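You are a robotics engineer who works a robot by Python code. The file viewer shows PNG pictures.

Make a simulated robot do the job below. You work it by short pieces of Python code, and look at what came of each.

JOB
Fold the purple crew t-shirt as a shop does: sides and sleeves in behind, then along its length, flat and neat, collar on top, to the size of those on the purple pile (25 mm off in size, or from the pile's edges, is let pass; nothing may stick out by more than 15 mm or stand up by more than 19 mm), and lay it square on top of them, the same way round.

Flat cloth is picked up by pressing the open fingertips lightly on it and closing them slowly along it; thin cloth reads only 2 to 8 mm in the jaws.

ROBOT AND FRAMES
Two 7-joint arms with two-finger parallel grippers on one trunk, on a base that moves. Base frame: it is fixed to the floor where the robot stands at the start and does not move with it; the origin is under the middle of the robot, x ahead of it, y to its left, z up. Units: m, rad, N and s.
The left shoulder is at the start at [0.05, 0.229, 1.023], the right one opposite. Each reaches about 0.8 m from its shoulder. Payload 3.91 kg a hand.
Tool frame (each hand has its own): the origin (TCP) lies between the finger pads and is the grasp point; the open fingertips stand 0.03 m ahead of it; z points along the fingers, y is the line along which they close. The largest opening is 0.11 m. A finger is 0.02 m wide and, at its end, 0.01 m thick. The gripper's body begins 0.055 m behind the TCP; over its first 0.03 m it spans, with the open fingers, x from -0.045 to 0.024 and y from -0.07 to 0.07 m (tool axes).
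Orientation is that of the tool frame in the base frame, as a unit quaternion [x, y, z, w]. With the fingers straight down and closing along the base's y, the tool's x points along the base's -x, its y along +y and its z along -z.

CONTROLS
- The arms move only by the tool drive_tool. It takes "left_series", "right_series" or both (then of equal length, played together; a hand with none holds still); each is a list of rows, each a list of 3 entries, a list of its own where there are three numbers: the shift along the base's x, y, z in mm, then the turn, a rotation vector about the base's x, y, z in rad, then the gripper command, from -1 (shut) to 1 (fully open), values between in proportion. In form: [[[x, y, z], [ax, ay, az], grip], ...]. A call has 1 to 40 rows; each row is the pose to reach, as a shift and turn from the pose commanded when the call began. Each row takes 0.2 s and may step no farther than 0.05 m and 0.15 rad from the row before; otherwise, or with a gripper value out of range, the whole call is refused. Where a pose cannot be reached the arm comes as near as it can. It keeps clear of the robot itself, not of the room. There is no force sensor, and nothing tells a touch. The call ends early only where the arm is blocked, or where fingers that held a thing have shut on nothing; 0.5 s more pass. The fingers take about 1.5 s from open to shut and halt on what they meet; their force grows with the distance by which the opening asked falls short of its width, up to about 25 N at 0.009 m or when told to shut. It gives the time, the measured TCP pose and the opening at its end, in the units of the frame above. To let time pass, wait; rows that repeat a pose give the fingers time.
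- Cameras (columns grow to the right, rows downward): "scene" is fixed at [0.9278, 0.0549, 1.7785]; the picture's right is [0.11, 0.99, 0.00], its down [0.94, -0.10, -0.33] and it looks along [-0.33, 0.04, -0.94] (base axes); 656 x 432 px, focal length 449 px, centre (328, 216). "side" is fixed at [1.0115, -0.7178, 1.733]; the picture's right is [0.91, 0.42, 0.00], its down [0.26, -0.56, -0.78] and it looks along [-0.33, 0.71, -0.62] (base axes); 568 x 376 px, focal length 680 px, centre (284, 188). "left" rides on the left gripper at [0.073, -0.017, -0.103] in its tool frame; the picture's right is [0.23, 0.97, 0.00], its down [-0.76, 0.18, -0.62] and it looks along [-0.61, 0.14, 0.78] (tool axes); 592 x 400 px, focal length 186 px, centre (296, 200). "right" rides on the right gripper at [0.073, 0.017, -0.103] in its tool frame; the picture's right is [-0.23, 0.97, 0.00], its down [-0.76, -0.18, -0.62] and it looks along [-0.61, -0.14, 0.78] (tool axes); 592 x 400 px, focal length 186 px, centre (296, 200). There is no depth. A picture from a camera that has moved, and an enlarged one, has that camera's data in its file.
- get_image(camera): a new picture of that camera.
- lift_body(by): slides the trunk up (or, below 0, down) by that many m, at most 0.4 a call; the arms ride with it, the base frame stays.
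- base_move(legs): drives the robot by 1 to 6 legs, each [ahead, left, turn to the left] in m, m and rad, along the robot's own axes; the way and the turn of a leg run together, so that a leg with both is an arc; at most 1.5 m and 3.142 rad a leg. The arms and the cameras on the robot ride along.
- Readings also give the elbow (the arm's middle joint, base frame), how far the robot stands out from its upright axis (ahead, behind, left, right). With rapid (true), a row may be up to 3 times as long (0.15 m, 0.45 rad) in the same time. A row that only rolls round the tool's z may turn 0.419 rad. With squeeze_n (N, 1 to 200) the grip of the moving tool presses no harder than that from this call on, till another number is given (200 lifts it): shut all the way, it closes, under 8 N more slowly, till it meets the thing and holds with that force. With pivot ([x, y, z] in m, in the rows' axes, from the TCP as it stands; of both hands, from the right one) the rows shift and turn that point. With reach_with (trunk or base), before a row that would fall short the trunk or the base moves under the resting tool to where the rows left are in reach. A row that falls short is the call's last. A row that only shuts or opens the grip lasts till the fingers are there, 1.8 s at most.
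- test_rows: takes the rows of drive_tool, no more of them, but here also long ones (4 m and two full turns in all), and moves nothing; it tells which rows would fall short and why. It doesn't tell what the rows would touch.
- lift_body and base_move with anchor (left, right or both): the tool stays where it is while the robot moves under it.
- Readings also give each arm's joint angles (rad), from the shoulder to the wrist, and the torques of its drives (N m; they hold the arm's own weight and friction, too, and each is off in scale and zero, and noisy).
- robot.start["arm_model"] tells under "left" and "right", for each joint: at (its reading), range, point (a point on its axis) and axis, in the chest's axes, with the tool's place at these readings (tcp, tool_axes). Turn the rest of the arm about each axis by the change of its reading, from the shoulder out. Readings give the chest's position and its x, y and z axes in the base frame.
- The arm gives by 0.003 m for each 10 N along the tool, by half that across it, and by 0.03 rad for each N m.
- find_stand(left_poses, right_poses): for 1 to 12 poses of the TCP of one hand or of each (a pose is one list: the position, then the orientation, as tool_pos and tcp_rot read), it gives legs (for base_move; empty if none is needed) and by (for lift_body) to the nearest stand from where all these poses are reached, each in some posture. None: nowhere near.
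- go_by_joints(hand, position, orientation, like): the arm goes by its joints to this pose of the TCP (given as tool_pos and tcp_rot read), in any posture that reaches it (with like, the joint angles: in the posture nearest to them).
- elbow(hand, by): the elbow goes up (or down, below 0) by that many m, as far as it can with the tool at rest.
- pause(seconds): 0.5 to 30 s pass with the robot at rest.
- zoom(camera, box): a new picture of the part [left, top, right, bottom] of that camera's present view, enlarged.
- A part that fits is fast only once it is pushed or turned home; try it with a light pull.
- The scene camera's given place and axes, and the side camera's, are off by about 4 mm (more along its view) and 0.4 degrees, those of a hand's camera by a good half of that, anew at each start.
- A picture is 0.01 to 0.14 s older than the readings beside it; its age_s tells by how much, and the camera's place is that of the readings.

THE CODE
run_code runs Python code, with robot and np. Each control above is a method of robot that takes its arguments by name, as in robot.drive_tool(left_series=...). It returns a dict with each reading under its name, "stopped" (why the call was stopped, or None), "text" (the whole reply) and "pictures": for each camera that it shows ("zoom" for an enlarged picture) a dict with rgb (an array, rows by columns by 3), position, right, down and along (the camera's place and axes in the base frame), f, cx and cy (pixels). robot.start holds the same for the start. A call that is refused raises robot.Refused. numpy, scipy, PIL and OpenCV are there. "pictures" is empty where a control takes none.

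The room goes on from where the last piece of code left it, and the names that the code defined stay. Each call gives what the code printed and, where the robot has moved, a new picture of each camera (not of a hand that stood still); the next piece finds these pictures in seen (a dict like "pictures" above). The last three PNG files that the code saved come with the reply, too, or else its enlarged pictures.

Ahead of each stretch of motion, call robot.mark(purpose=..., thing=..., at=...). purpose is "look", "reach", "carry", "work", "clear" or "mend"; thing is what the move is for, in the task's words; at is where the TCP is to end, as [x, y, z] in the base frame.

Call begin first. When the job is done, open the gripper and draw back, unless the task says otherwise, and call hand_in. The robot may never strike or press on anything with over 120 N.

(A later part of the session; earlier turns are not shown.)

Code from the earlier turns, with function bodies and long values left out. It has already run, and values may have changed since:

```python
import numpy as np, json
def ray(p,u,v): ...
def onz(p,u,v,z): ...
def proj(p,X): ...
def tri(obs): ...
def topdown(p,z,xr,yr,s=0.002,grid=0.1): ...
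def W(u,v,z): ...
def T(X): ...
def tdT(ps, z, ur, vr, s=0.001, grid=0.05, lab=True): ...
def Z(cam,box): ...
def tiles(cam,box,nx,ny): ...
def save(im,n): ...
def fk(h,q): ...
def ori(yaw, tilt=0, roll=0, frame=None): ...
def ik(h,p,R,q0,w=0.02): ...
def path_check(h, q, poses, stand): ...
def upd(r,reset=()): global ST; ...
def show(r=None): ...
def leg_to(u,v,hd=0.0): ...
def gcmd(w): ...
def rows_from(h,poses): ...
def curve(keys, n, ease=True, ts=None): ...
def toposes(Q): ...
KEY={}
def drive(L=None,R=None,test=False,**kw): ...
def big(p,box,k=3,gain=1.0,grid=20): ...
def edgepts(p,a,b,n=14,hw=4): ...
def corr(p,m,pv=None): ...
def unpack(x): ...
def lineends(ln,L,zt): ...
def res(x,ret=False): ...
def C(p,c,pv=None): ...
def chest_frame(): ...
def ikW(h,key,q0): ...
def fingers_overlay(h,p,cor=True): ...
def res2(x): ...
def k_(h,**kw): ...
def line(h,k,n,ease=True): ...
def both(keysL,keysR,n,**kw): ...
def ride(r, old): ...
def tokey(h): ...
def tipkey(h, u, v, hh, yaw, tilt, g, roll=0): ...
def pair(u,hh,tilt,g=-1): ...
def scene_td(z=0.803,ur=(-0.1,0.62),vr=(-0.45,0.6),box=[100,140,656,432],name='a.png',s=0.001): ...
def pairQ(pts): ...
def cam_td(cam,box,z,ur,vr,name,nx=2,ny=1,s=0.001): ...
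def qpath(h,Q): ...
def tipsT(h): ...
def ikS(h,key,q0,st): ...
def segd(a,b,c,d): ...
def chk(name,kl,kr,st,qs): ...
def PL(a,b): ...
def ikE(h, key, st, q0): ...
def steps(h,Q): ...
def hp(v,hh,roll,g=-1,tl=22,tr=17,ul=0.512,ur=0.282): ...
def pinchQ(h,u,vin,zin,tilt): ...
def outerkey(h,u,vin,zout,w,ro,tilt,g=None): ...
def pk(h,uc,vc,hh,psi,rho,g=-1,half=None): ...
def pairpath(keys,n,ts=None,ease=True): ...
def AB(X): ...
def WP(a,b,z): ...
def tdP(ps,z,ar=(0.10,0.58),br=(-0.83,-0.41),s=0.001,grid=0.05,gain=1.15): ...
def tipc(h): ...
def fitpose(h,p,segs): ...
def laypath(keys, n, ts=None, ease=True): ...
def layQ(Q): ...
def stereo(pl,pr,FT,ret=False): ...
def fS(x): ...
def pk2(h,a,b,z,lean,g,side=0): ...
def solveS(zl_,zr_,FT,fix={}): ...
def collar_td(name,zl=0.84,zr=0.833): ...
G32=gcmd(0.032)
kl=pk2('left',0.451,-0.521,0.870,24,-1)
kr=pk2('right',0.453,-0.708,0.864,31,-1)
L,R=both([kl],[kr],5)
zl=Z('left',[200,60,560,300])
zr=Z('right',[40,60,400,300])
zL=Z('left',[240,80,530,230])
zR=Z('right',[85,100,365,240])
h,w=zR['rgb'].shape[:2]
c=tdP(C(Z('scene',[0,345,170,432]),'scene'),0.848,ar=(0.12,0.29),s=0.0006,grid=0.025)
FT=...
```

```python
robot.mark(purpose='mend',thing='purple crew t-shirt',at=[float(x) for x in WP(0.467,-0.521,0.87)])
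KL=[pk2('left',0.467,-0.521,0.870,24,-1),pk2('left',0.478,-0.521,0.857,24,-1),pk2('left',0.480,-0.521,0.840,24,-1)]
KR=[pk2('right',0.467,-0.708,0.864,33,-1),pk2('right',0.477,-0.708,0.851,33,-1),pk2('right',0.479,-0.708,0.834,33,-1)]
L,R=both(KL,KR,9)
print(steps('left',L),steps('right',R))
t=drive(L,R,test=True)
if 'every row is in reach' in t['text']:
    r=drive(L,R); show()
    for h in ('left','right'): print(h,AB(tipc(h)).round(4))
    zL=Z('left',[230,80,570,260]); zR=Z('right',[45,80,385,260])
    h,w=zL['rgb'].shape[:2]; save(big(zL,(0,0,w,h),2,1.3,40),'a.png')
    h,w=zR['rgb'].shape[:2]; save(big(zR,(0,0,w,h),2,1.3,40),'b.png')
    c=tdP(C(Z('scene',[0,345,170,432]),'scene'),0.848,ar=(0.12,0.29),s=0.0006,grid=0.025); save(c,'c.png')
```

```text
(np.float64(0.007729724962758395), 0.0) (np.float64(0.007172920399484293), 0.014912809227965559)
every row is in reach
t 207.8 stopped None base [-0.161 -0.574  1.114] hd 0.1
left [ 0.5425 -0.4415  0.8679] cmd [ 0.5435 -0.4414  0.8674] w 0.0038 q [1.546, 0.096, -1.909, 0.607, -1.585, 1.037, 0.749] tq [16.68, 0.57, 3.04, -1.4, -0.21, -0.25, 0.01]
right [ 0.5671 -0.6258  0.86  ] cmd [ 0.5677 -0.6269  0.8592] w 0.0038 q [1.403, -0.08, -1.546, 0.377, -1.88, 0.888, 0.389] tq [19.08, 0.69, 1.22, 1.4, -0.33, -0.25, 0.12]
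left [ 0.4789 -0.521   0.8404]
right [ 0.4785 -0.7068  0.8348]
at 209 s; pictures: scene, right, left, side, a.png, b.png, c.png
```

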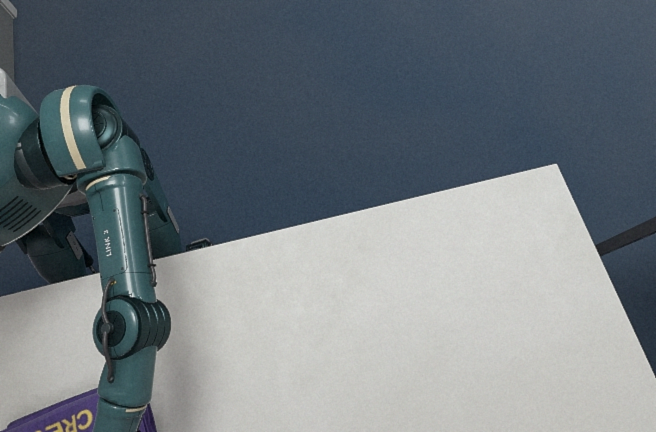

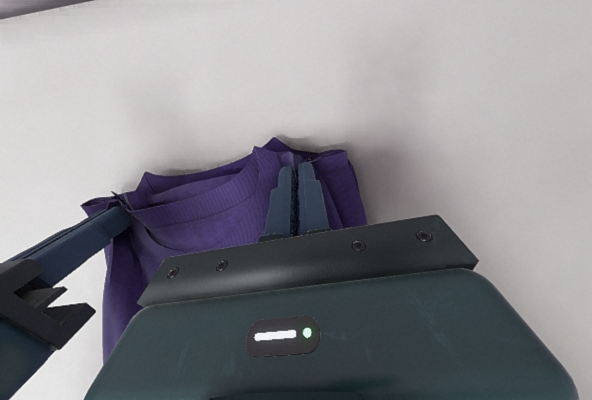

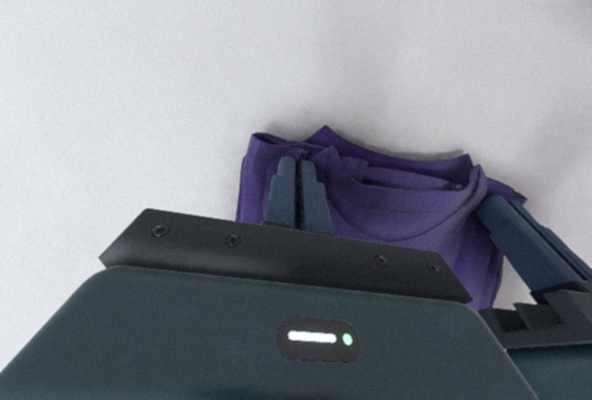

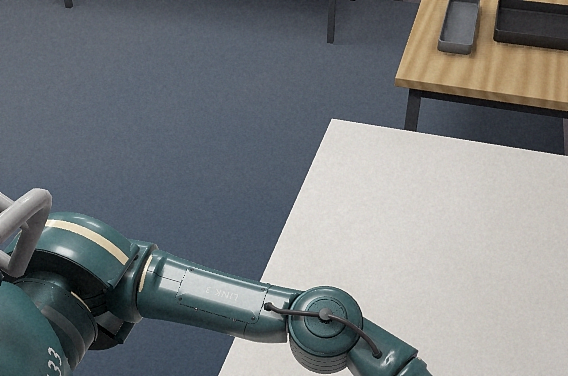

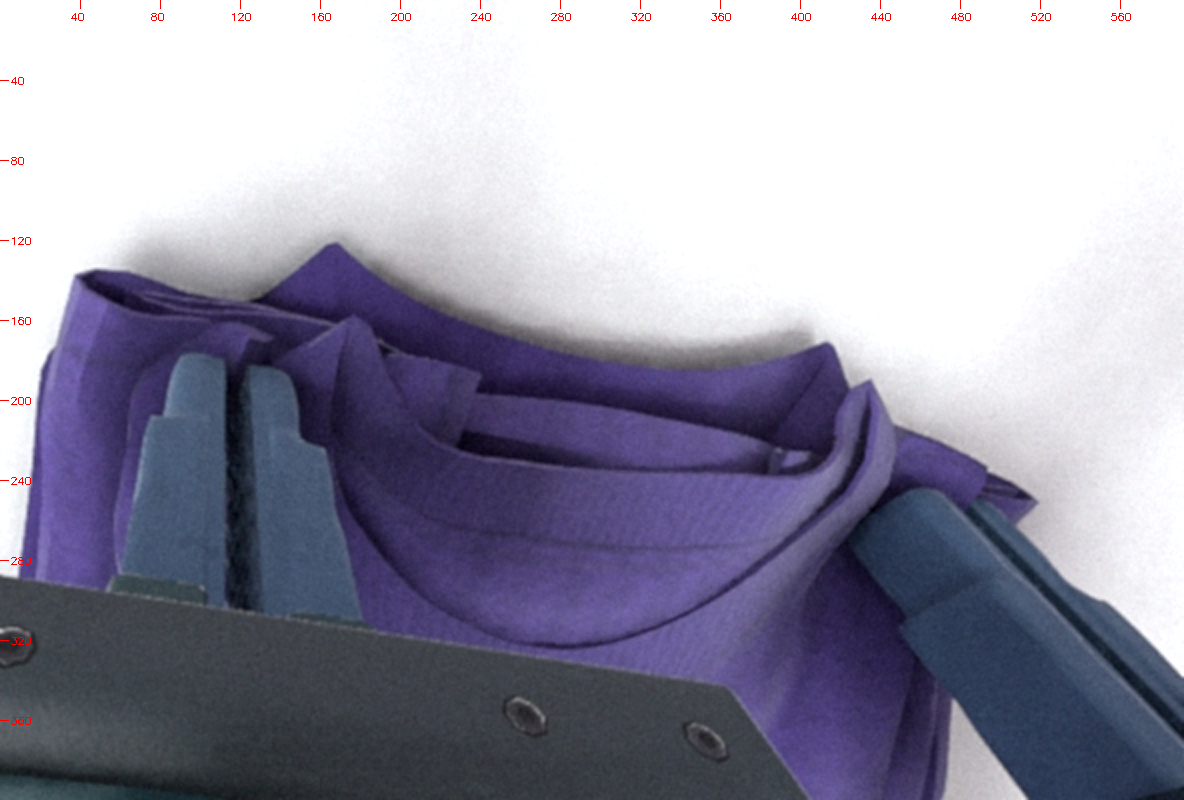

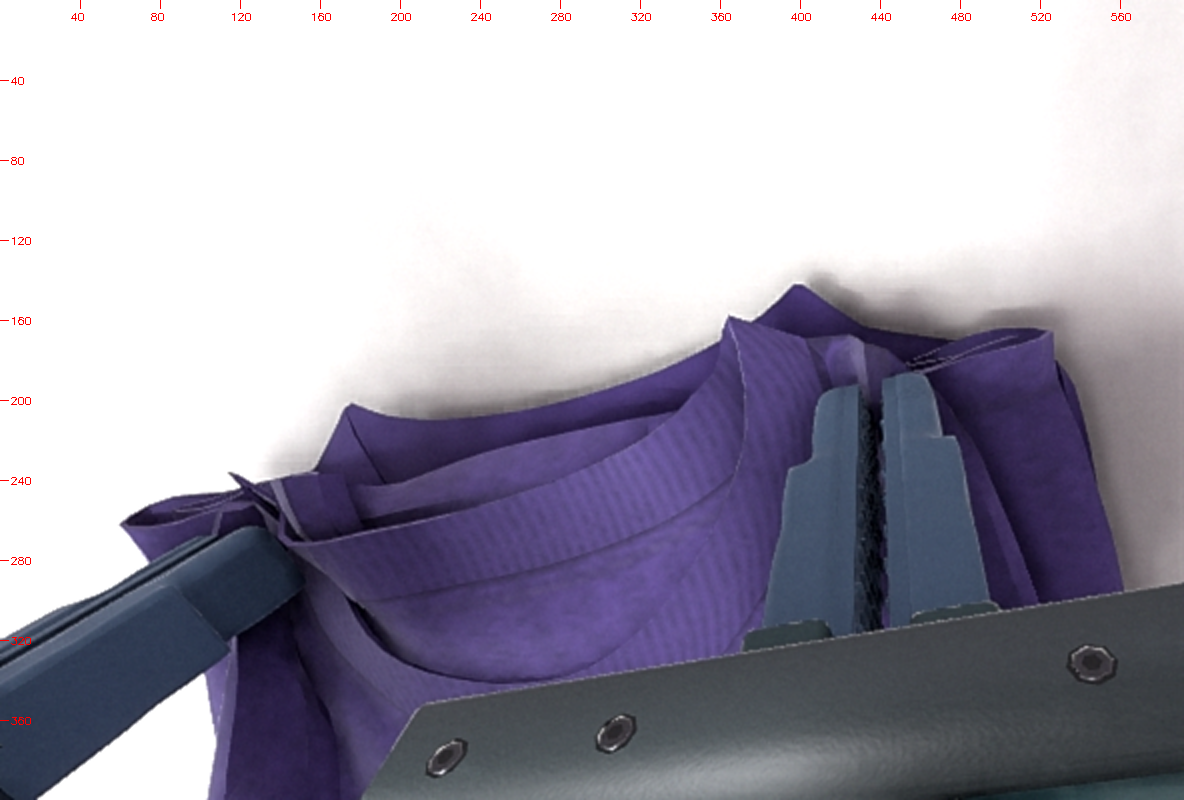

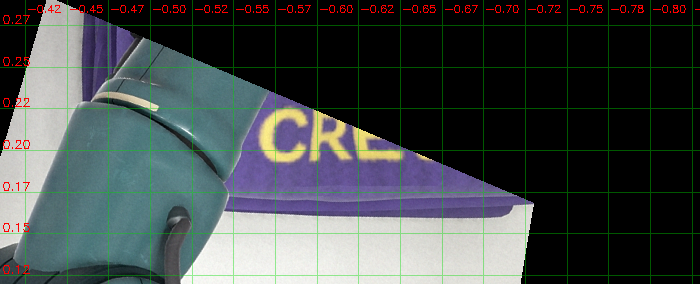

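```python
robot.mark(purpose='clear',thing='purple crew t-shirt',at=[float(x) for x in WP(0.467,-0.511,0.866)])
KL=[pk2('left',0.481,-0.519,0.8375,24,gcmd(0.008)),pk2('left',0.481,-0.510,0.8365,24,G32)]
KR=[pk2('right',0.479,-0.710,0.8315,33,gcmd(0.008)),pk2('right',0.479,-0.719,0.8305,33,G32)]
L=np.vstack([curve([KEY['left'],KL[0]],2,False),curve(KL,6,False)]); R=np.vstack([curve([KEY['right'],KR[0]],2,False),curve(KR,6,False)])
print(steps('left',L),steps('right',R)); print(np.array(L)[:,6])
t=drive(L,R,test=True)
if 'every row is in reach' in t['text']:
    r=drive(L,R); show()
    for h in ('left','right'): print(h,AB(tipc(h)).round(4))
    zL=Z('left',[220,80,560,260]); zR=Z('right',[45,80,385,260])
    h,w=zL['rgb'].shape[:2]; save(big(zL,(0,0,w,h),2,1.3,40),'a.png')
    h,w=zR['rgb'].shape[:2]; save(big(zR,(0,0,w,h),2,1.3,40),'b.png')
```

```text
(np.float64(0.0016770509831248697), 0.0) (np.float64(0.001600781059358218), 0.0)
[-0.92727273 -0.85454545 -0.78181818 -0.70909091 -0.63636364 -0.56363636
 -0.49090909 -0.41818182]
every row is in reach
t 210.9 stopped None base [-0.161 -0.574  1.114] hd 0.1
left [ 0.5424 -0.4305  0.864 ] cmd [ 0.5428 -0.4304  0.8639] w 0.0319 q [1.545, 0.127, -1.911, 0.635, -1.59, 1.021, 0.749] tq [16.2, 0.36, 3.36, -1.22, -0.23, -0.21, -0.01]
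right [ 0.5685 -0.6375  0.8568] cmd [ 0.5694 -0.6378  0.8557] w 0.0322 q [1.398, -0.038, -1.55, 0.424, -1.885, 0.878, 0.4] tq [18.38, -0.09, 1.11, 1.11, -0.22, -0.15, 0.11]
left [ 0.4806 -0.5102  0.8366]
right [ 0.4782 -0.7186  0.8317]
at 211 s; pictures: scene, right, left, side, a.png, b.png
```

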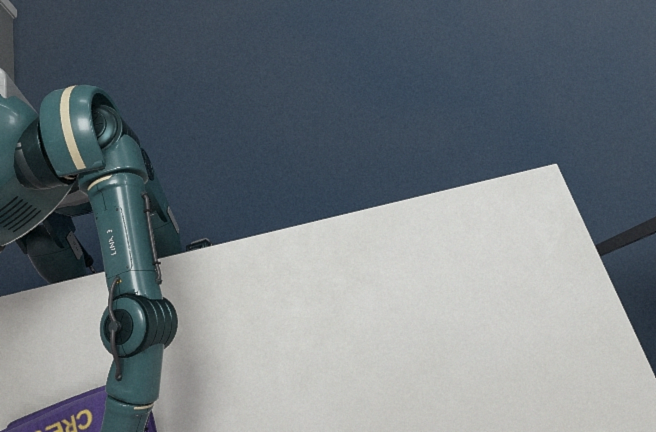

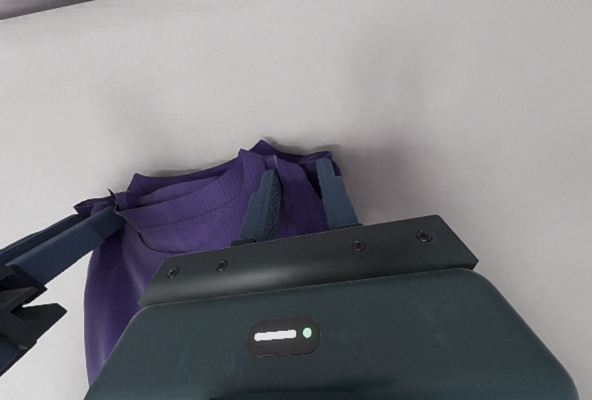

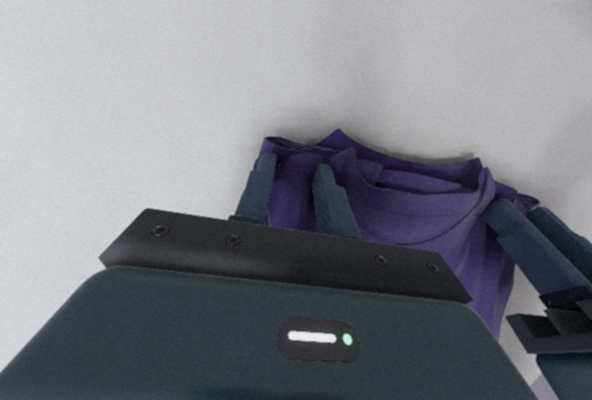

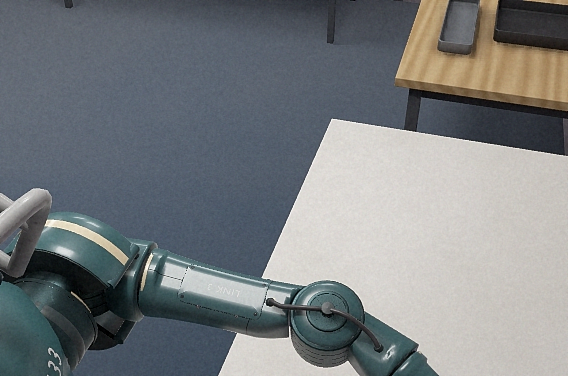

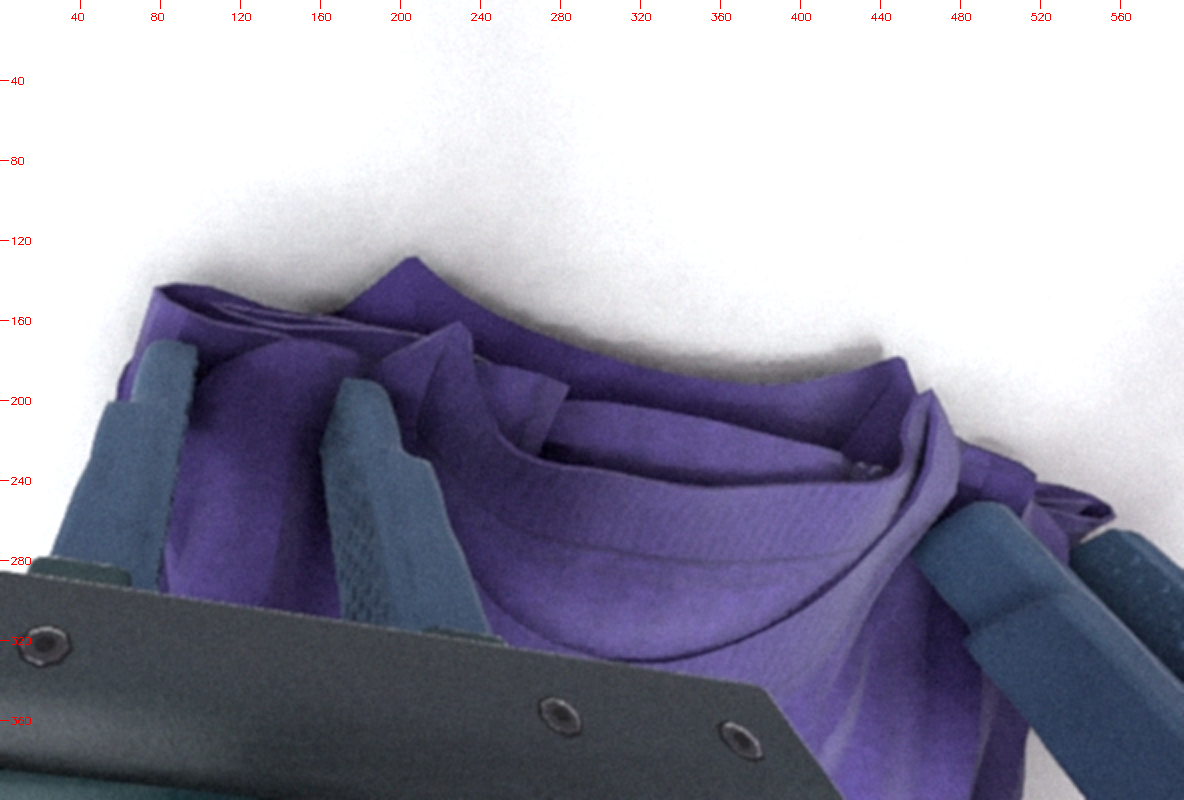

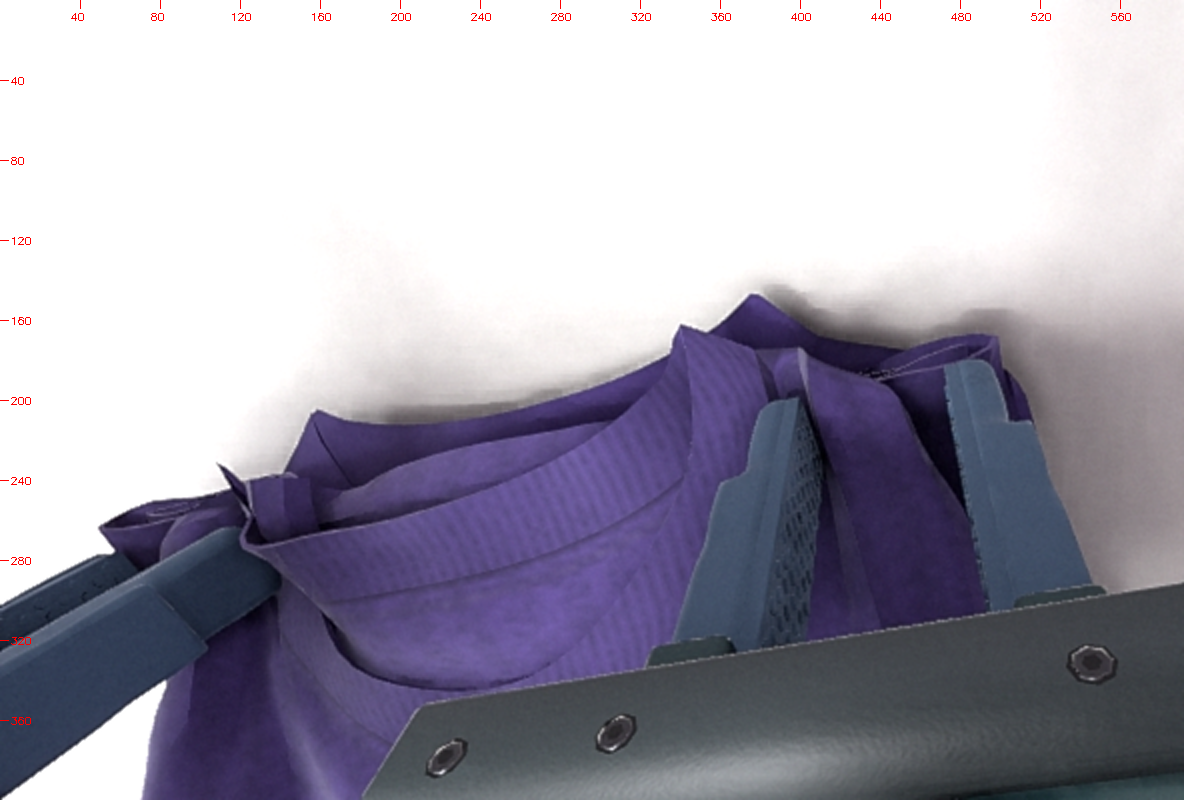

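```python
robot.mark(purpose='clear',thing='purple crew t-shirt',at=[float(x) for x in WP(0.455,-0.51,0.915)])
KL=[pk2('left',0.479,-0.510,0.860,24,G32),pk2('left',0.466,-0.510,0.890,22,G32)]
KR=[pk2('right',0.477,-0.719,0.854,33,G32),pk2('right',0.464,-0.719,0.884,29,G32)]
L,R=both(KL,KR,6)
print(steps('left',L),steps('right',R))
t=drive(L,R,test=True)
if 'every row is in reach' in t['text']:
    r=drive(L,R); show()
    for h in ('left','right'): print(h,AB(tipc(h)).round(4))
    zL=Z('left',[220,100,530,300]); zR=Z('right',[70,100,380,300])
    h,w=zL['rgb'].shape[:2]; save(big(zL,(0,0,w,h),2,1.3,40),'a.png')
    h,w=zR['rgb'].shape[:2]; save(big(zR,(0,0,w,h),2,1.3,40),'b.png')
    save(collar_td('',0.84,0.84),'c.png')
```

```text
(np.float64(0.01094634251702159), 0.013346385813379316) (np.float64(0.011034089297962613), 0.026620271095721626)
every row is in reach
t 212.8 stopped None base [-0.161 -0.574  1.114] hd 0.1
left [ 0.5277 -0.4327  0.917 ] cmd [ 0.5289 -0.4326  0.9178] w 0.0319 q [1.658, 0.194, -1.895, 0.791, -1.571, 1.133, 0.801] tq [17.93, 0.12, 4.51, -1.97, -0.21, -0.27, -0.06]
right [ 0.5559 -0.6396  0.9108] cmd [ 0.5564 -0.6398  0.9102] w 0.0325 q [1.497, 0.028, -1.534, 0.565, -1.847, 1.061, 0.436] tq [20.08, 0.45, 2.21, 0.74, -0.26, -0.35, 0.08]
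left [ 0.4648 -0.5099  0.8892]
right [ 0.4636 -0.7186  0.8846]
at 213 s; pictures: scene, right, left, side, a.png, b.png, c.png
```

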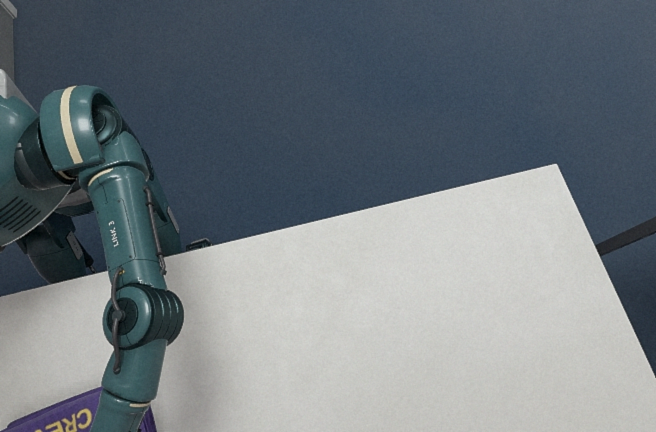

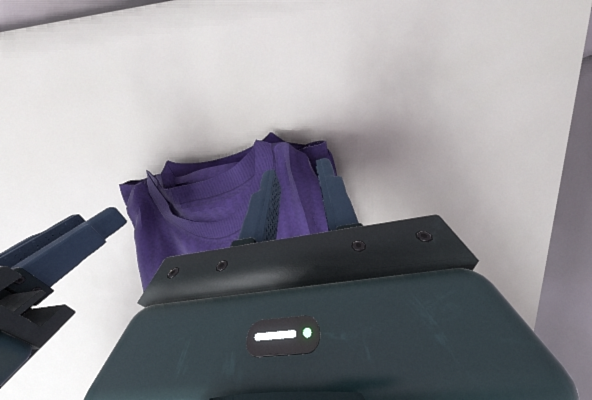

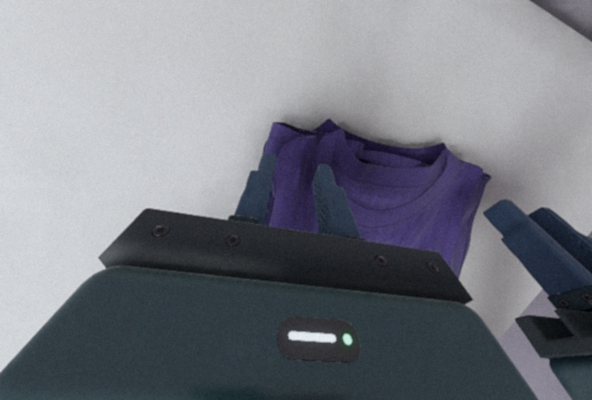

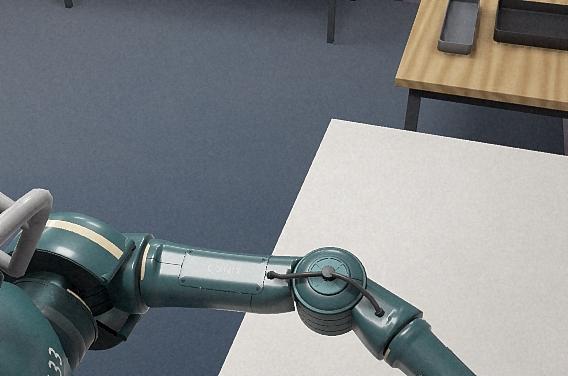

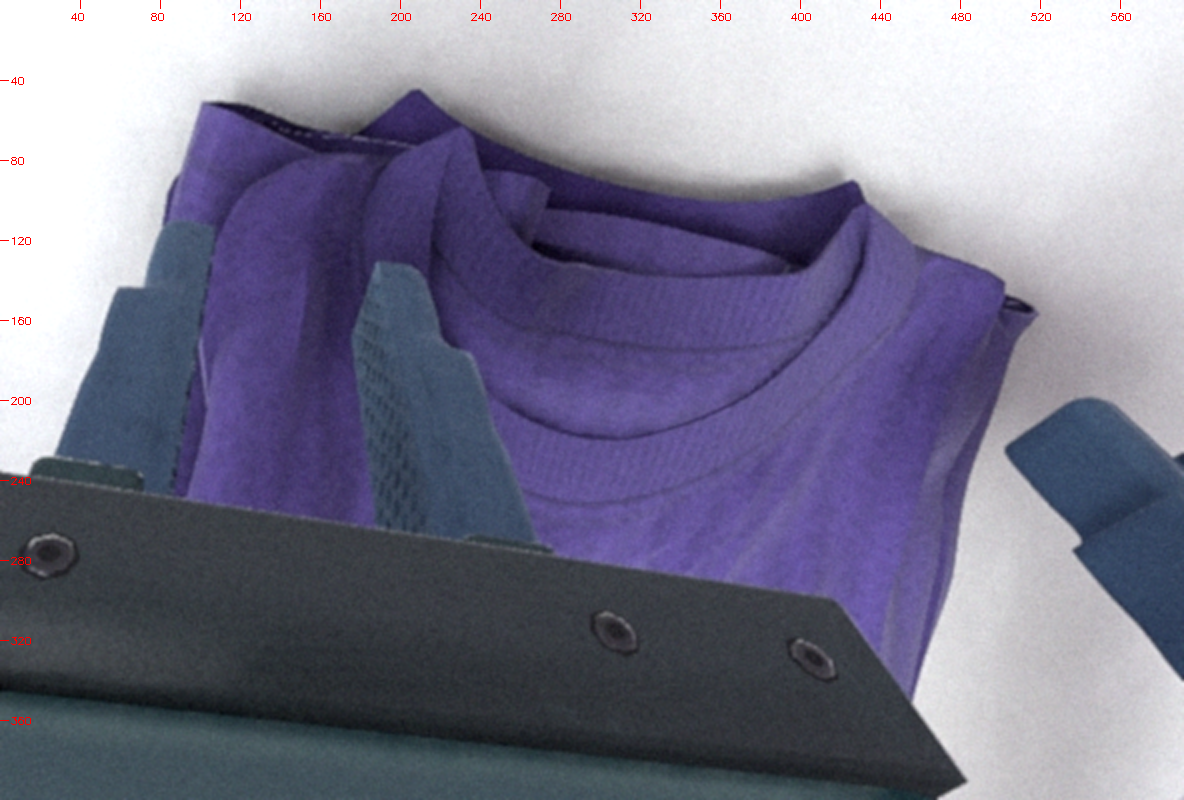

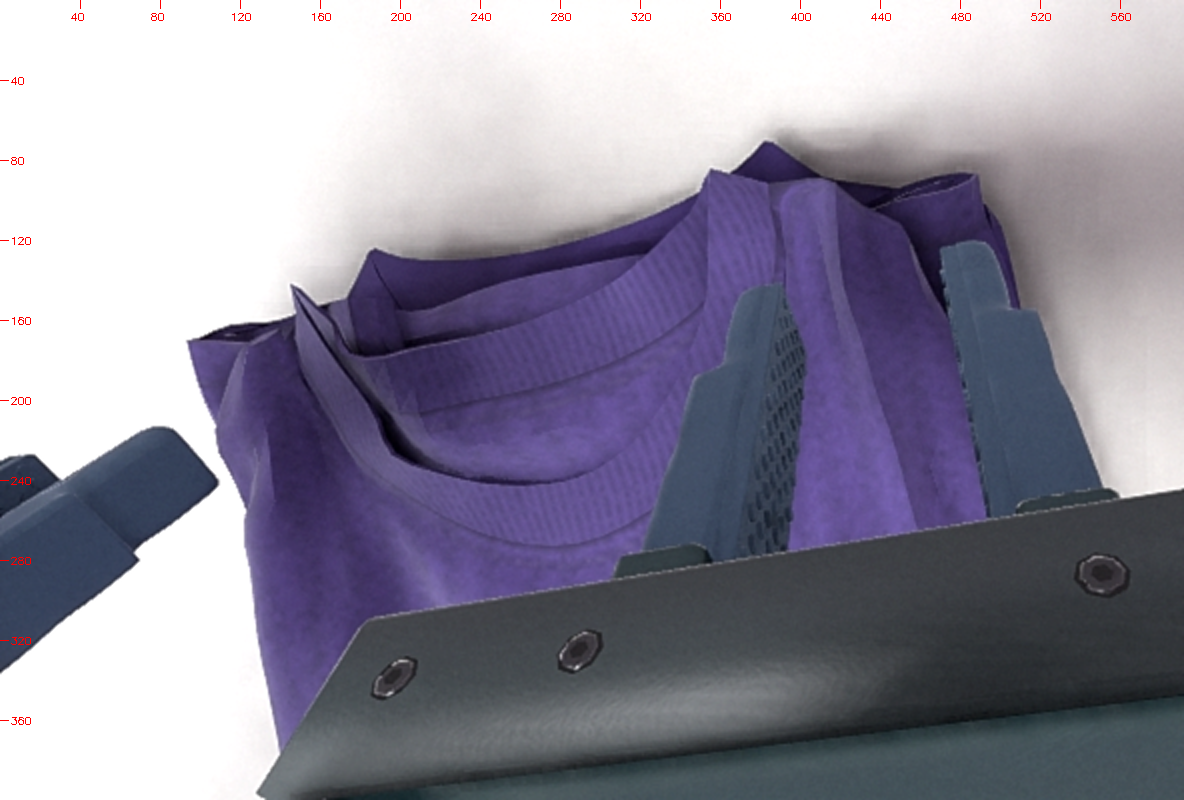

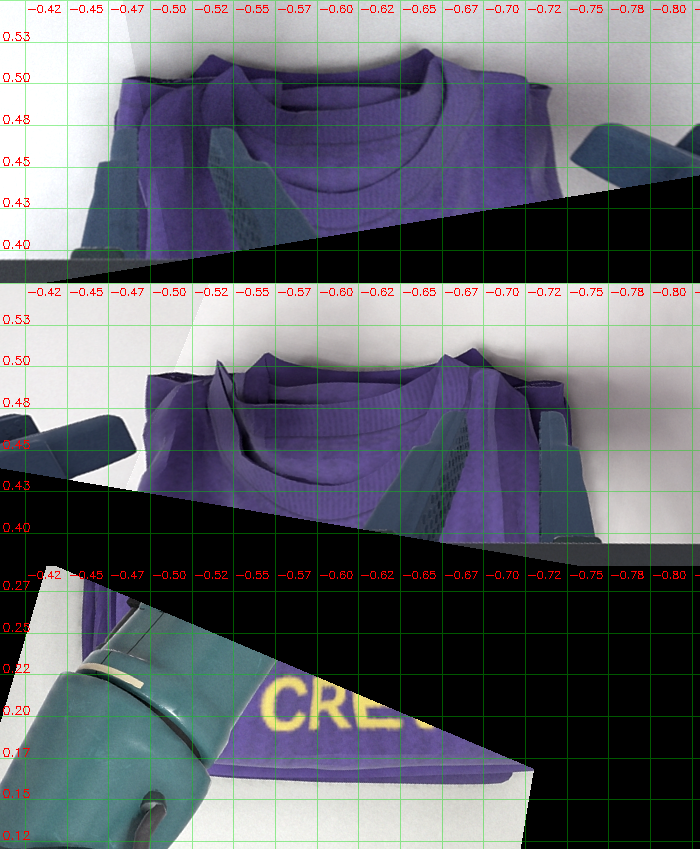

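```python
FT=[('pileTipL',(187,124.5),(208,44.5)),('pileTipR',(384,70.5),(427,90.5)),('hemL',(94,170),(101,51.5)),('hemR',(488,87),(519,157)),('flapL',(195,152),(275,92)),('myTipL',(146,142),(233,63.5)),('myTipR',(356,84.5),(433,102)),('shR',(450,111),(502,141)),('ridgeR',(415,91),(497,136)),('collR_seam',(384,91),(458,123))]
x=solveS(zL,zR,FT[:7])
for n,X,e in stereo(C(zL,'left',x[:6]),C(zR,'right',x[6:]),FT[7:]): print(n,AB(X).round(4),np.abs(e).max())
xs=x.copy()
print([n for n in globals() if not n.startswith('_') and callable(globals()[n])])
```

```text
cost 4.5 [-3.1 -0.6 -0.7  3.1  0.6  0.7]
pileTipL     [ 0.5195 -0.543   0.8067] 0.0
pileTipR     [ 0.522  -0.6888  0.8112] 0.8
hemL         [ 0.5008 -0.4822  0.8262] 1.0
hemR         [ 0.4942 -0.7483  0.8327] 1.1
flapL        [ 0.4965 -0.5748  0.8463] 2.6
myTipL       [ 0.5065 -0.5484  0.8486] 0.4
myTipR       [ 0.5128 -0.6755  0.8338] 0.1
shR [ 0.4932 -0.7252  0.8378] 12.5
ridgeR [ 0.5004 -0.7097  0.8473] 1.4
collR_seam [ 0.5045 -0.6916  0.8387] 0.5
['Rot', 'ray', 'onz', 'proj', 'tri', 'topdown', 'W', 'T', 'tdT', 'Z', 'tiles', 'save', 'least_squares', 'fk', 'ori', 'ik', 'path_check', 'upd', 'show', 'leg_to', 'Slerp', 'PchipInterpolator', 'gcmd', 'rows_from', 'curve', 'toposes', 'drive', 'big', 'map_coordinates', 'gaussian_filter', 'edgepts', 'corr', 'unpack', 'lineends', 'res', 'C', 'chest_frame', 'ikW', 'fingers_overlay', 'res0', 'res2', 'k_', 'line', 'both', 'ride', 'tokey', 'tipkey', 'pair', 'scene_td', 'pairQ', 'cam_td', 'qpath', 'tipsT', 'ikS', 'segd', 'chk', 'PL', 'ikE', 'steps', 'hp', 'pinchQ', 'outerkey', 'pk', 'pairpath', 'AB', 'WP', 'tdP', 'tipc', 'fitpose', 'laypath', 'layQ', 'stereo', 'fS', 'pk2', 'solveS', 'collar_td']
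at 213 s; pictures: none, as the robot has not moved
```

```python
robot.mark(purpose='work',thing='purple crew t-shirt',at=[float(x) for x in WP(0.46,-0.483,0.872)])
KL=[pk2('left',0.470,-0.486,0.868,24,G32),pk2('left',0.472,-0.483,0.846,24,G32)]
KR=[pk2('right',0.469,-0.737,0.863,33,G32),pk2('right',0.471,-0.740,0.841,33,G32)]
L,R=both(KL,KR,6)
print(steps('left',L),steps('right',R))
t=drive(L,R,test=True)
if 'every row is in reach' in t['text']:
    r=drive(L,R); show()
    for h in ('left','right'): print(h,AB(tipc(h)).round(4))
    zL=Z('left',[240,100,420,240]); zR=Z('right',[180,100,360,240])
    h,w=zL['rgb'].shape[:2]; save(big(zL,(0,0,w,h),2,1.4,40),'a.png')
    h,w=zR['rgb'].shape[:2]; save(big(zR,(0,0,w,h),2,1.4,40),'b.png')
```

```text
(np.float64(0.010461514619729627), 0.013120773354273862) (np.float64(0.009615955522564126), 0.027245226640251065)
every row is in reach
t 214.5 stopped None base [-0.161 -0.574  1.114] hd 0.1
left [ 0.5292 -0.4046  0.8728] cmd [ 0.5297 -0.4051  0.8734] w 0.0319 q [1.592, 0.255, -1.923, 0.829, -1.627, 1.026, 0.817] tq [16.88, -0.53, 4.67, -2.01, -0.15, -0.33, -0.04]
right [ 0.5642 -0.6597  0.867 ] cmd [ 0.5648 -0.6598  0.8662] w 0.0322 q [1.417, 0.084, -1.564, 0.604, -1.904, 0.913, 0.466] tq [20.24, 0.35, 2.18, 1.1, -0.26, -0.33, 0.13]
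left [ 0.4715 -0.4824  0.8454]
right [ 0.4704 -0.7399  0.8418]
at 214 s; pictures: scene, right, left, side, a.png, b.png
```

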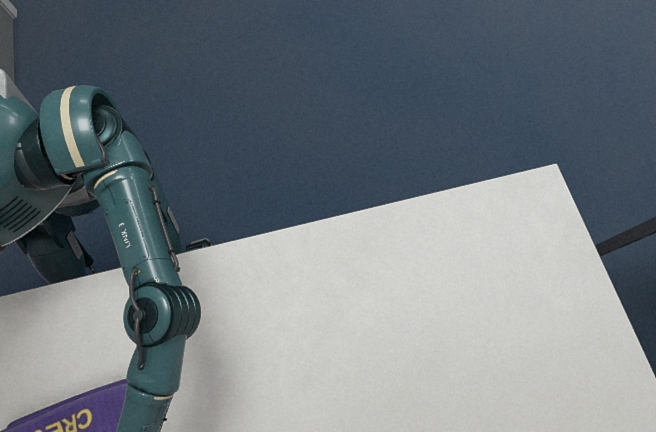

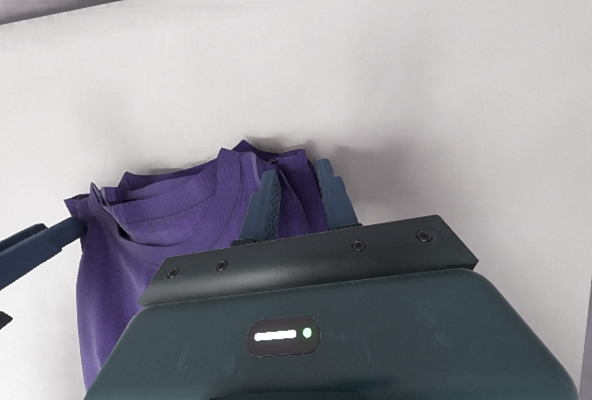

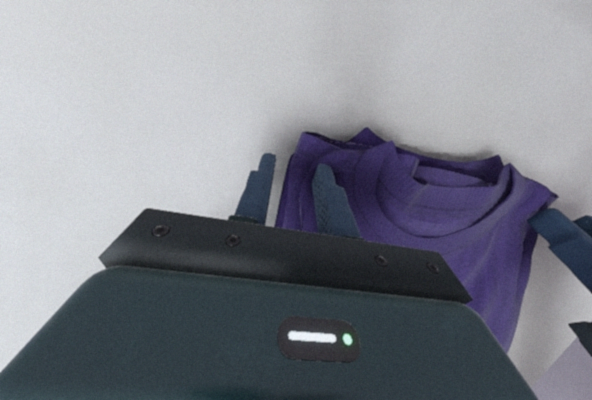

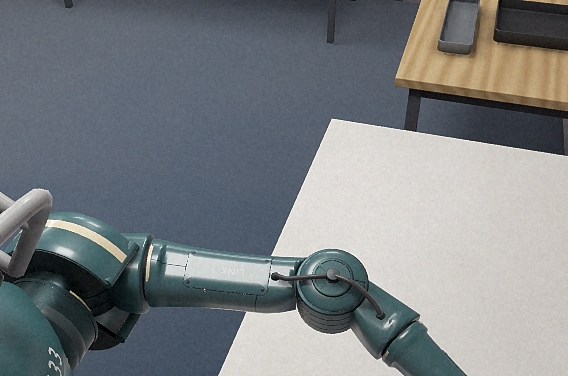

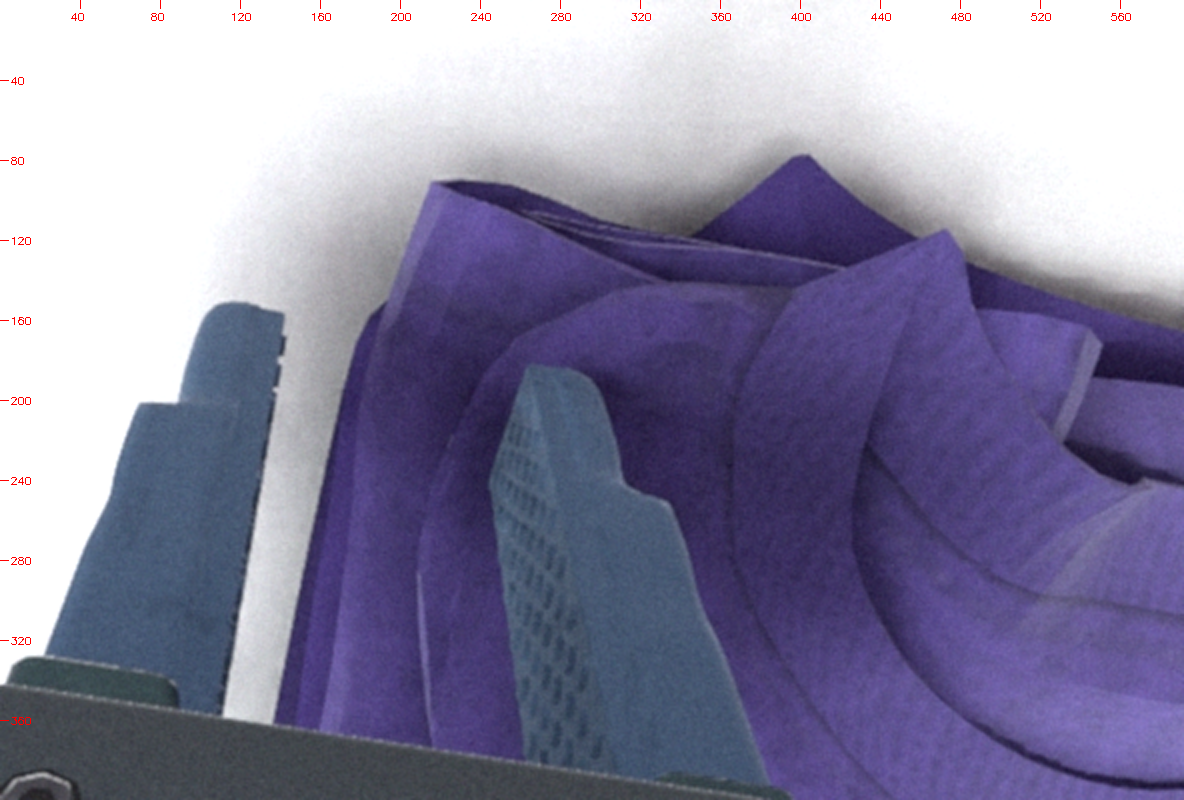

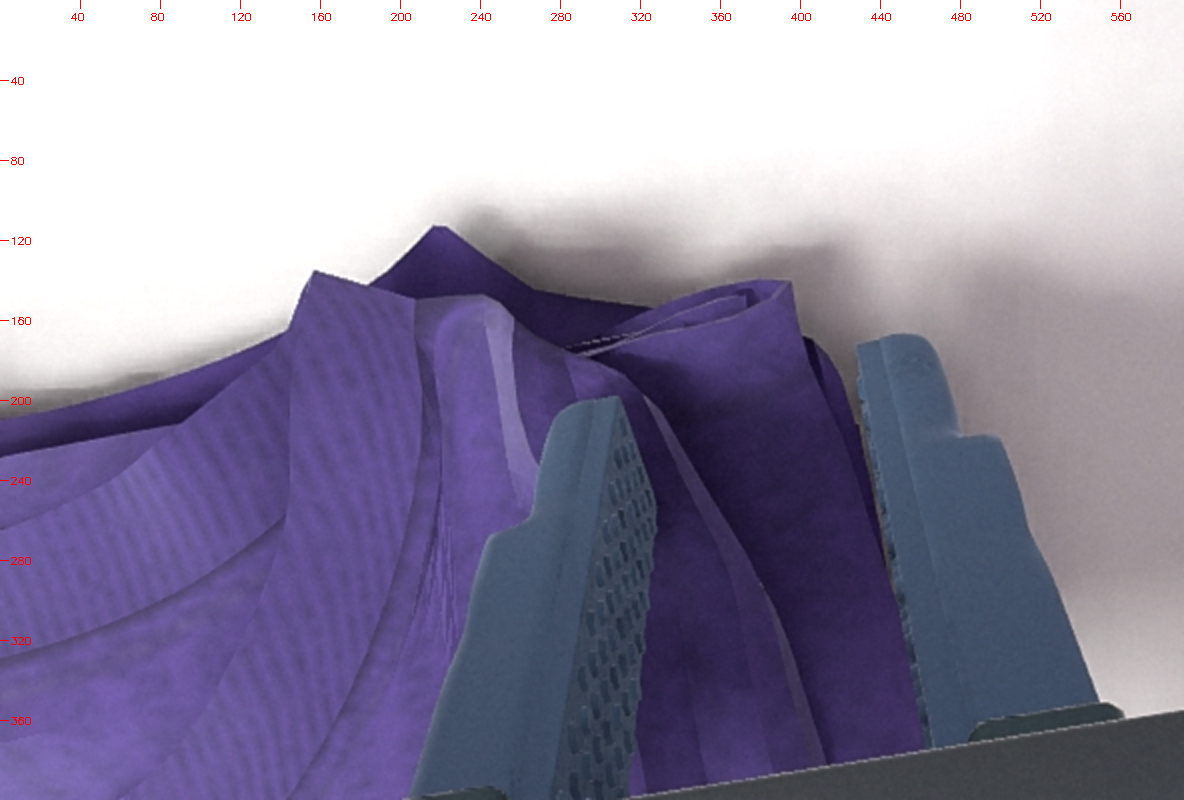

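```python
robot.mark(purpose='work',thing='purple crew t-shirt',at=[float(x) for x in WP(0.46,-0.470,0.86)])
KL=[pk2('left',0.472,-0.482,0.8345,24,G32),pk2('left',0.473,-0.470,0.8325,24,G32)]
KR=[pk2('right',0.471,-0.741,0.8285,33,G32),pk2('right',0.471,-0.757,0.8265,33,G32)]
L=np.vstack([curve([KEY['left'],KL[0]],3,True),curve(KL,6,True)]); R=np.vstack([curve([KEY['right'],KR[0]],3,True),curve(KR,6,True)])
print(steps('left',L),steps('right',R))
t=drive(L,R,test=True)
if 'every row is in reach' in t['text']:
    r=drive(L,R); show()
    for h in ('left','right'): print(h,AB(tipc(h)).round(4))
    zL=Z('left',[260,90,590,260]); zR=Z('right',[30,90,360,260])
    h,w=zL['rgb'].shape[:2]; save(big(zL,(0,0,w,h),2,1.4,40),'a.png')
    h,w=zR['rgb'].shape[:2]; save(big(zR,(0,0,w,h),2,1.4,40),'b.png')
```

```text
(np.float64(0.004531851912389721), 0.0) (np.float64(0.004923086065267916), 0.0)
every row is in reach
t 216.5 stopped None base [-0.161 -0.574  1.114] hd 0.1
left [ 0.5277 -0.3946  0.8614] cmd [ 0.5286 -0.3921  0.8599] w 0.0322 q [1.573, 0.281, -1.925, 0.843, -1.634, 0.997, 0.812] tq [15.3, 1.37, 3.44, -1.71, -0.36, 0.11, -0.12]
right [ 0.5669 -0.6763  0.8527] cmd [ 0.5675 -0.6766  0.8517] w 0.0325 q [1.393, 0.099, -1.557, 0.578, -1.894, 0.88, 0.421] tq [18.23, 1.43, 2.16, 0.66, -0.27, -0.17, 0.1]
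left [ 0.4716 -0.4725  0.834 ]
right [ 0.4706 -0.7566  0.8276]
at 217 s; pictures: scene, right, left, side, a.png, b.png
```

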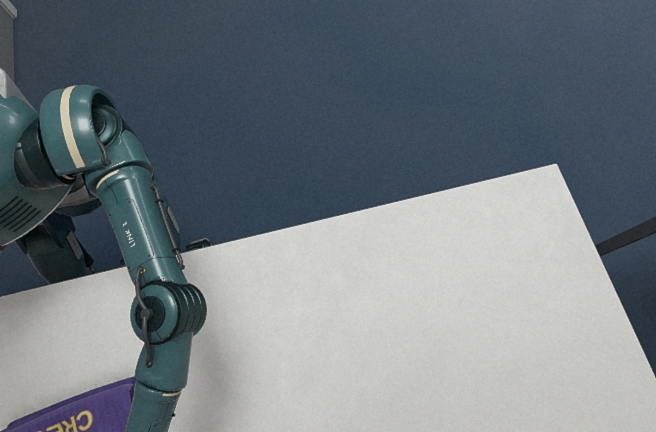

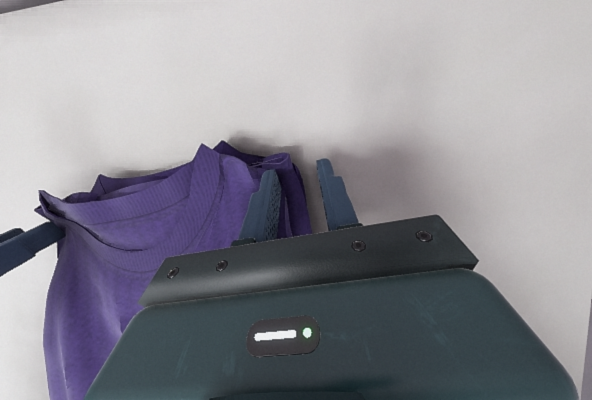

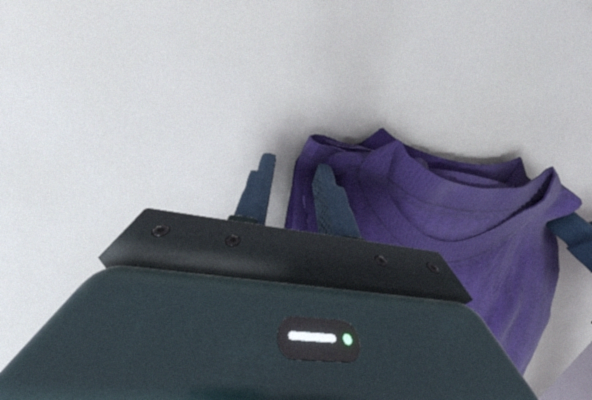

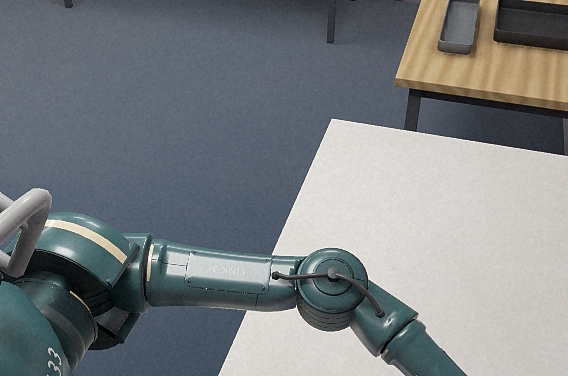

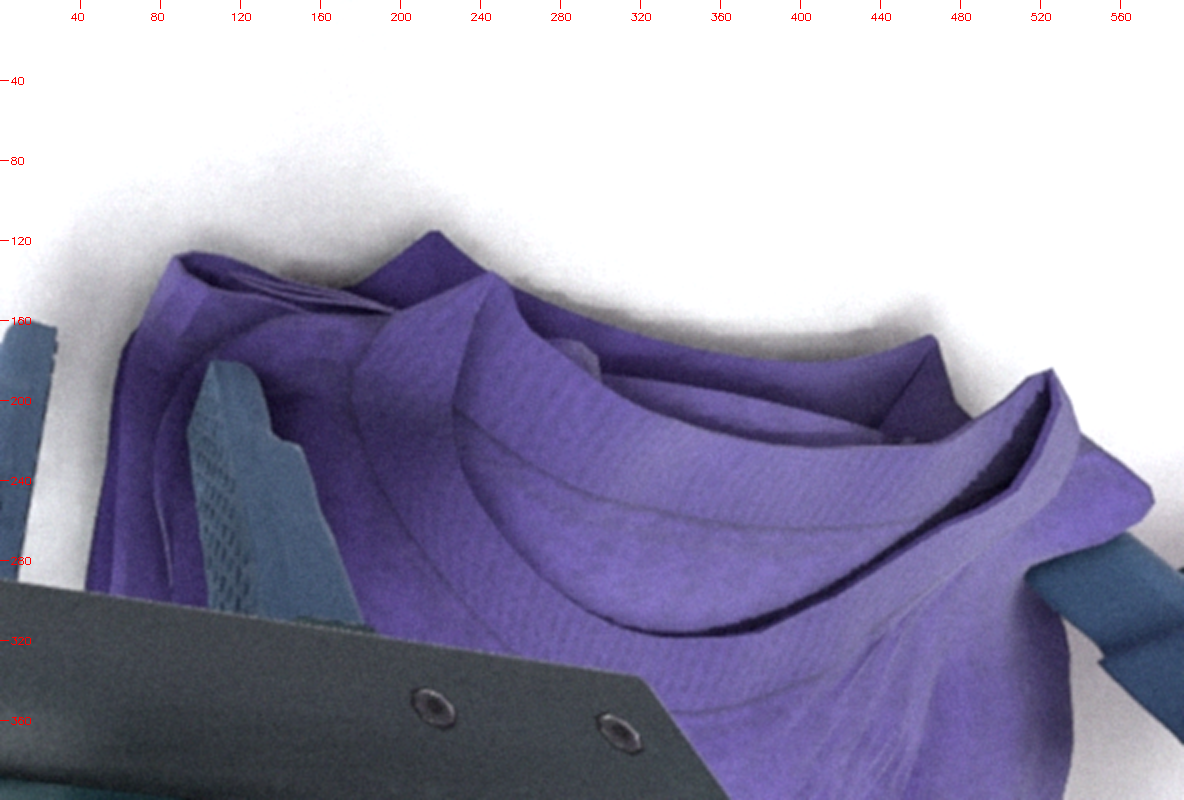

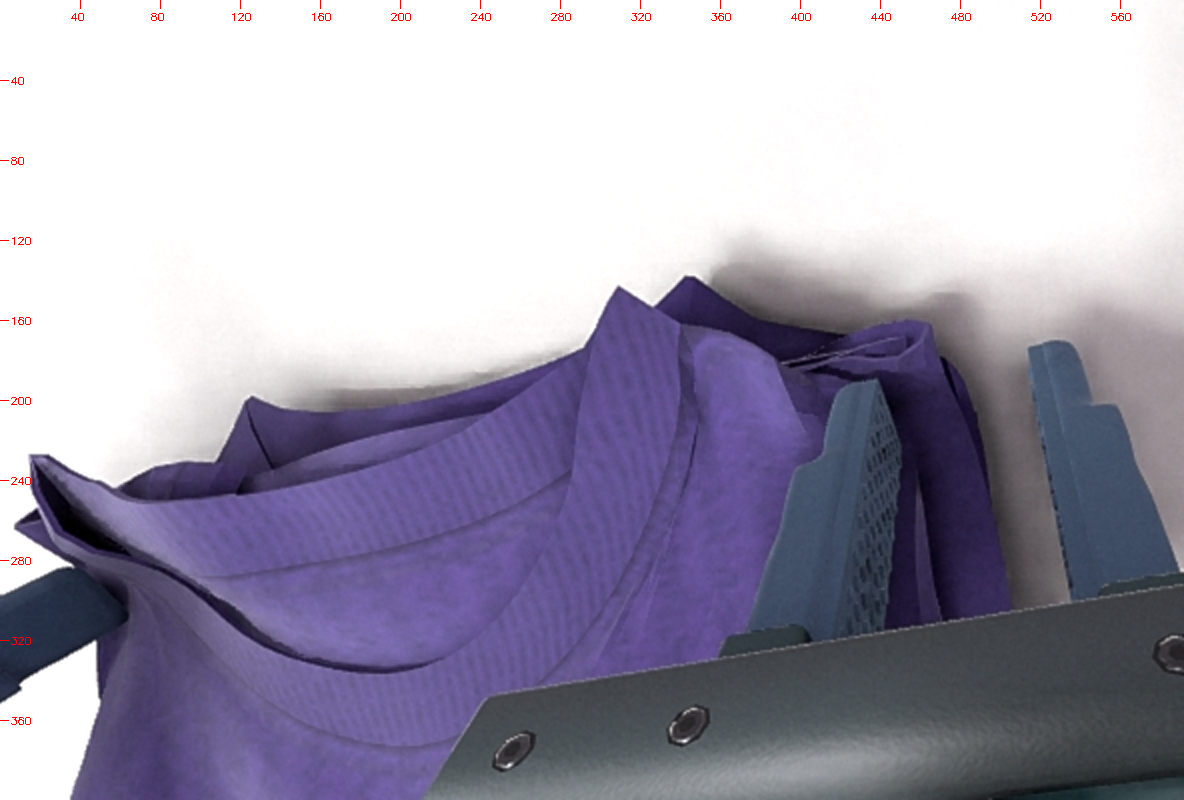

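```python
robot.mark(purpose='clear',thing='purple crew t-shirt',at=[float(x) for x in WP(0.435,-0.478,0.935)])
KL=[pk2('left',0.470,-0.471,0.862,24,G32),pk2('left',0.445,-0.478,0.908,20,G32)]
KR=[pk2('right',0.468,-0.756,0.856,32,G32),pk2('right',0.443,-0.750,0.902,25,G32)]
L,R=both(KL,KR,7)
print(steps('left',L),steps('right',R))
t=drive(L,R,test=True)
if 'every row is in reach' in t['text']:
    r=drive(L,R); show()
    for h in ('left','right'): print(h,AB(tipc(h)).round(4))
    zL=Z('left',[260,90,540,280]); zR=Z('right',[60,90,340,280])
    h,w=zL['rgb'].shape[:2]; save(big(zL,(0,0,w,h),2,1.4,40),'a.png')
    h,w=zR['rgb'].shape[:2]; save(big(zR,(0,0,w,h),2,1.4,40),'b.png')
    save(collar_td('',0.84,0.84),'c.png')
```

```text
(np.float64(0.013698493513620801), 0.021738864227797604) (np.float64(0.013804214463587374), 0.03427186279792767)
every row is in reach
t 219.2 stopped None base [-0.161 -0.574  1.114] hd 0.1
left [ 0.5035 -0.404   0.9359] cmd [ 0.5042 -0.4041  0.9362] w 0.0319 q [1.733, 0.332, -1.92, 0.988, -1.536, 1.168, 0.836] tq [16.52, -0.05, 5.18, -1.91, -0.25, -0.27, -0.02]
right [ 0.5419 -0.6738  0.9288] cmd [ 0.5423 -0.6734  0.9292] w 0.0325 q [1.532, 0.145, -1.524, 0.7, -1.806, 1.169, 0.433] tq [19.72, 1.06, 2.99, 1.2, -0.25, -0.38, 0.1]
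left [ 0.4444 -0.4778  0.9077]
right [ 0.4425 -0.7503  0.9016]
at 219 s; pictures: scene, right, left, side, a.png, b.png, c.png
```

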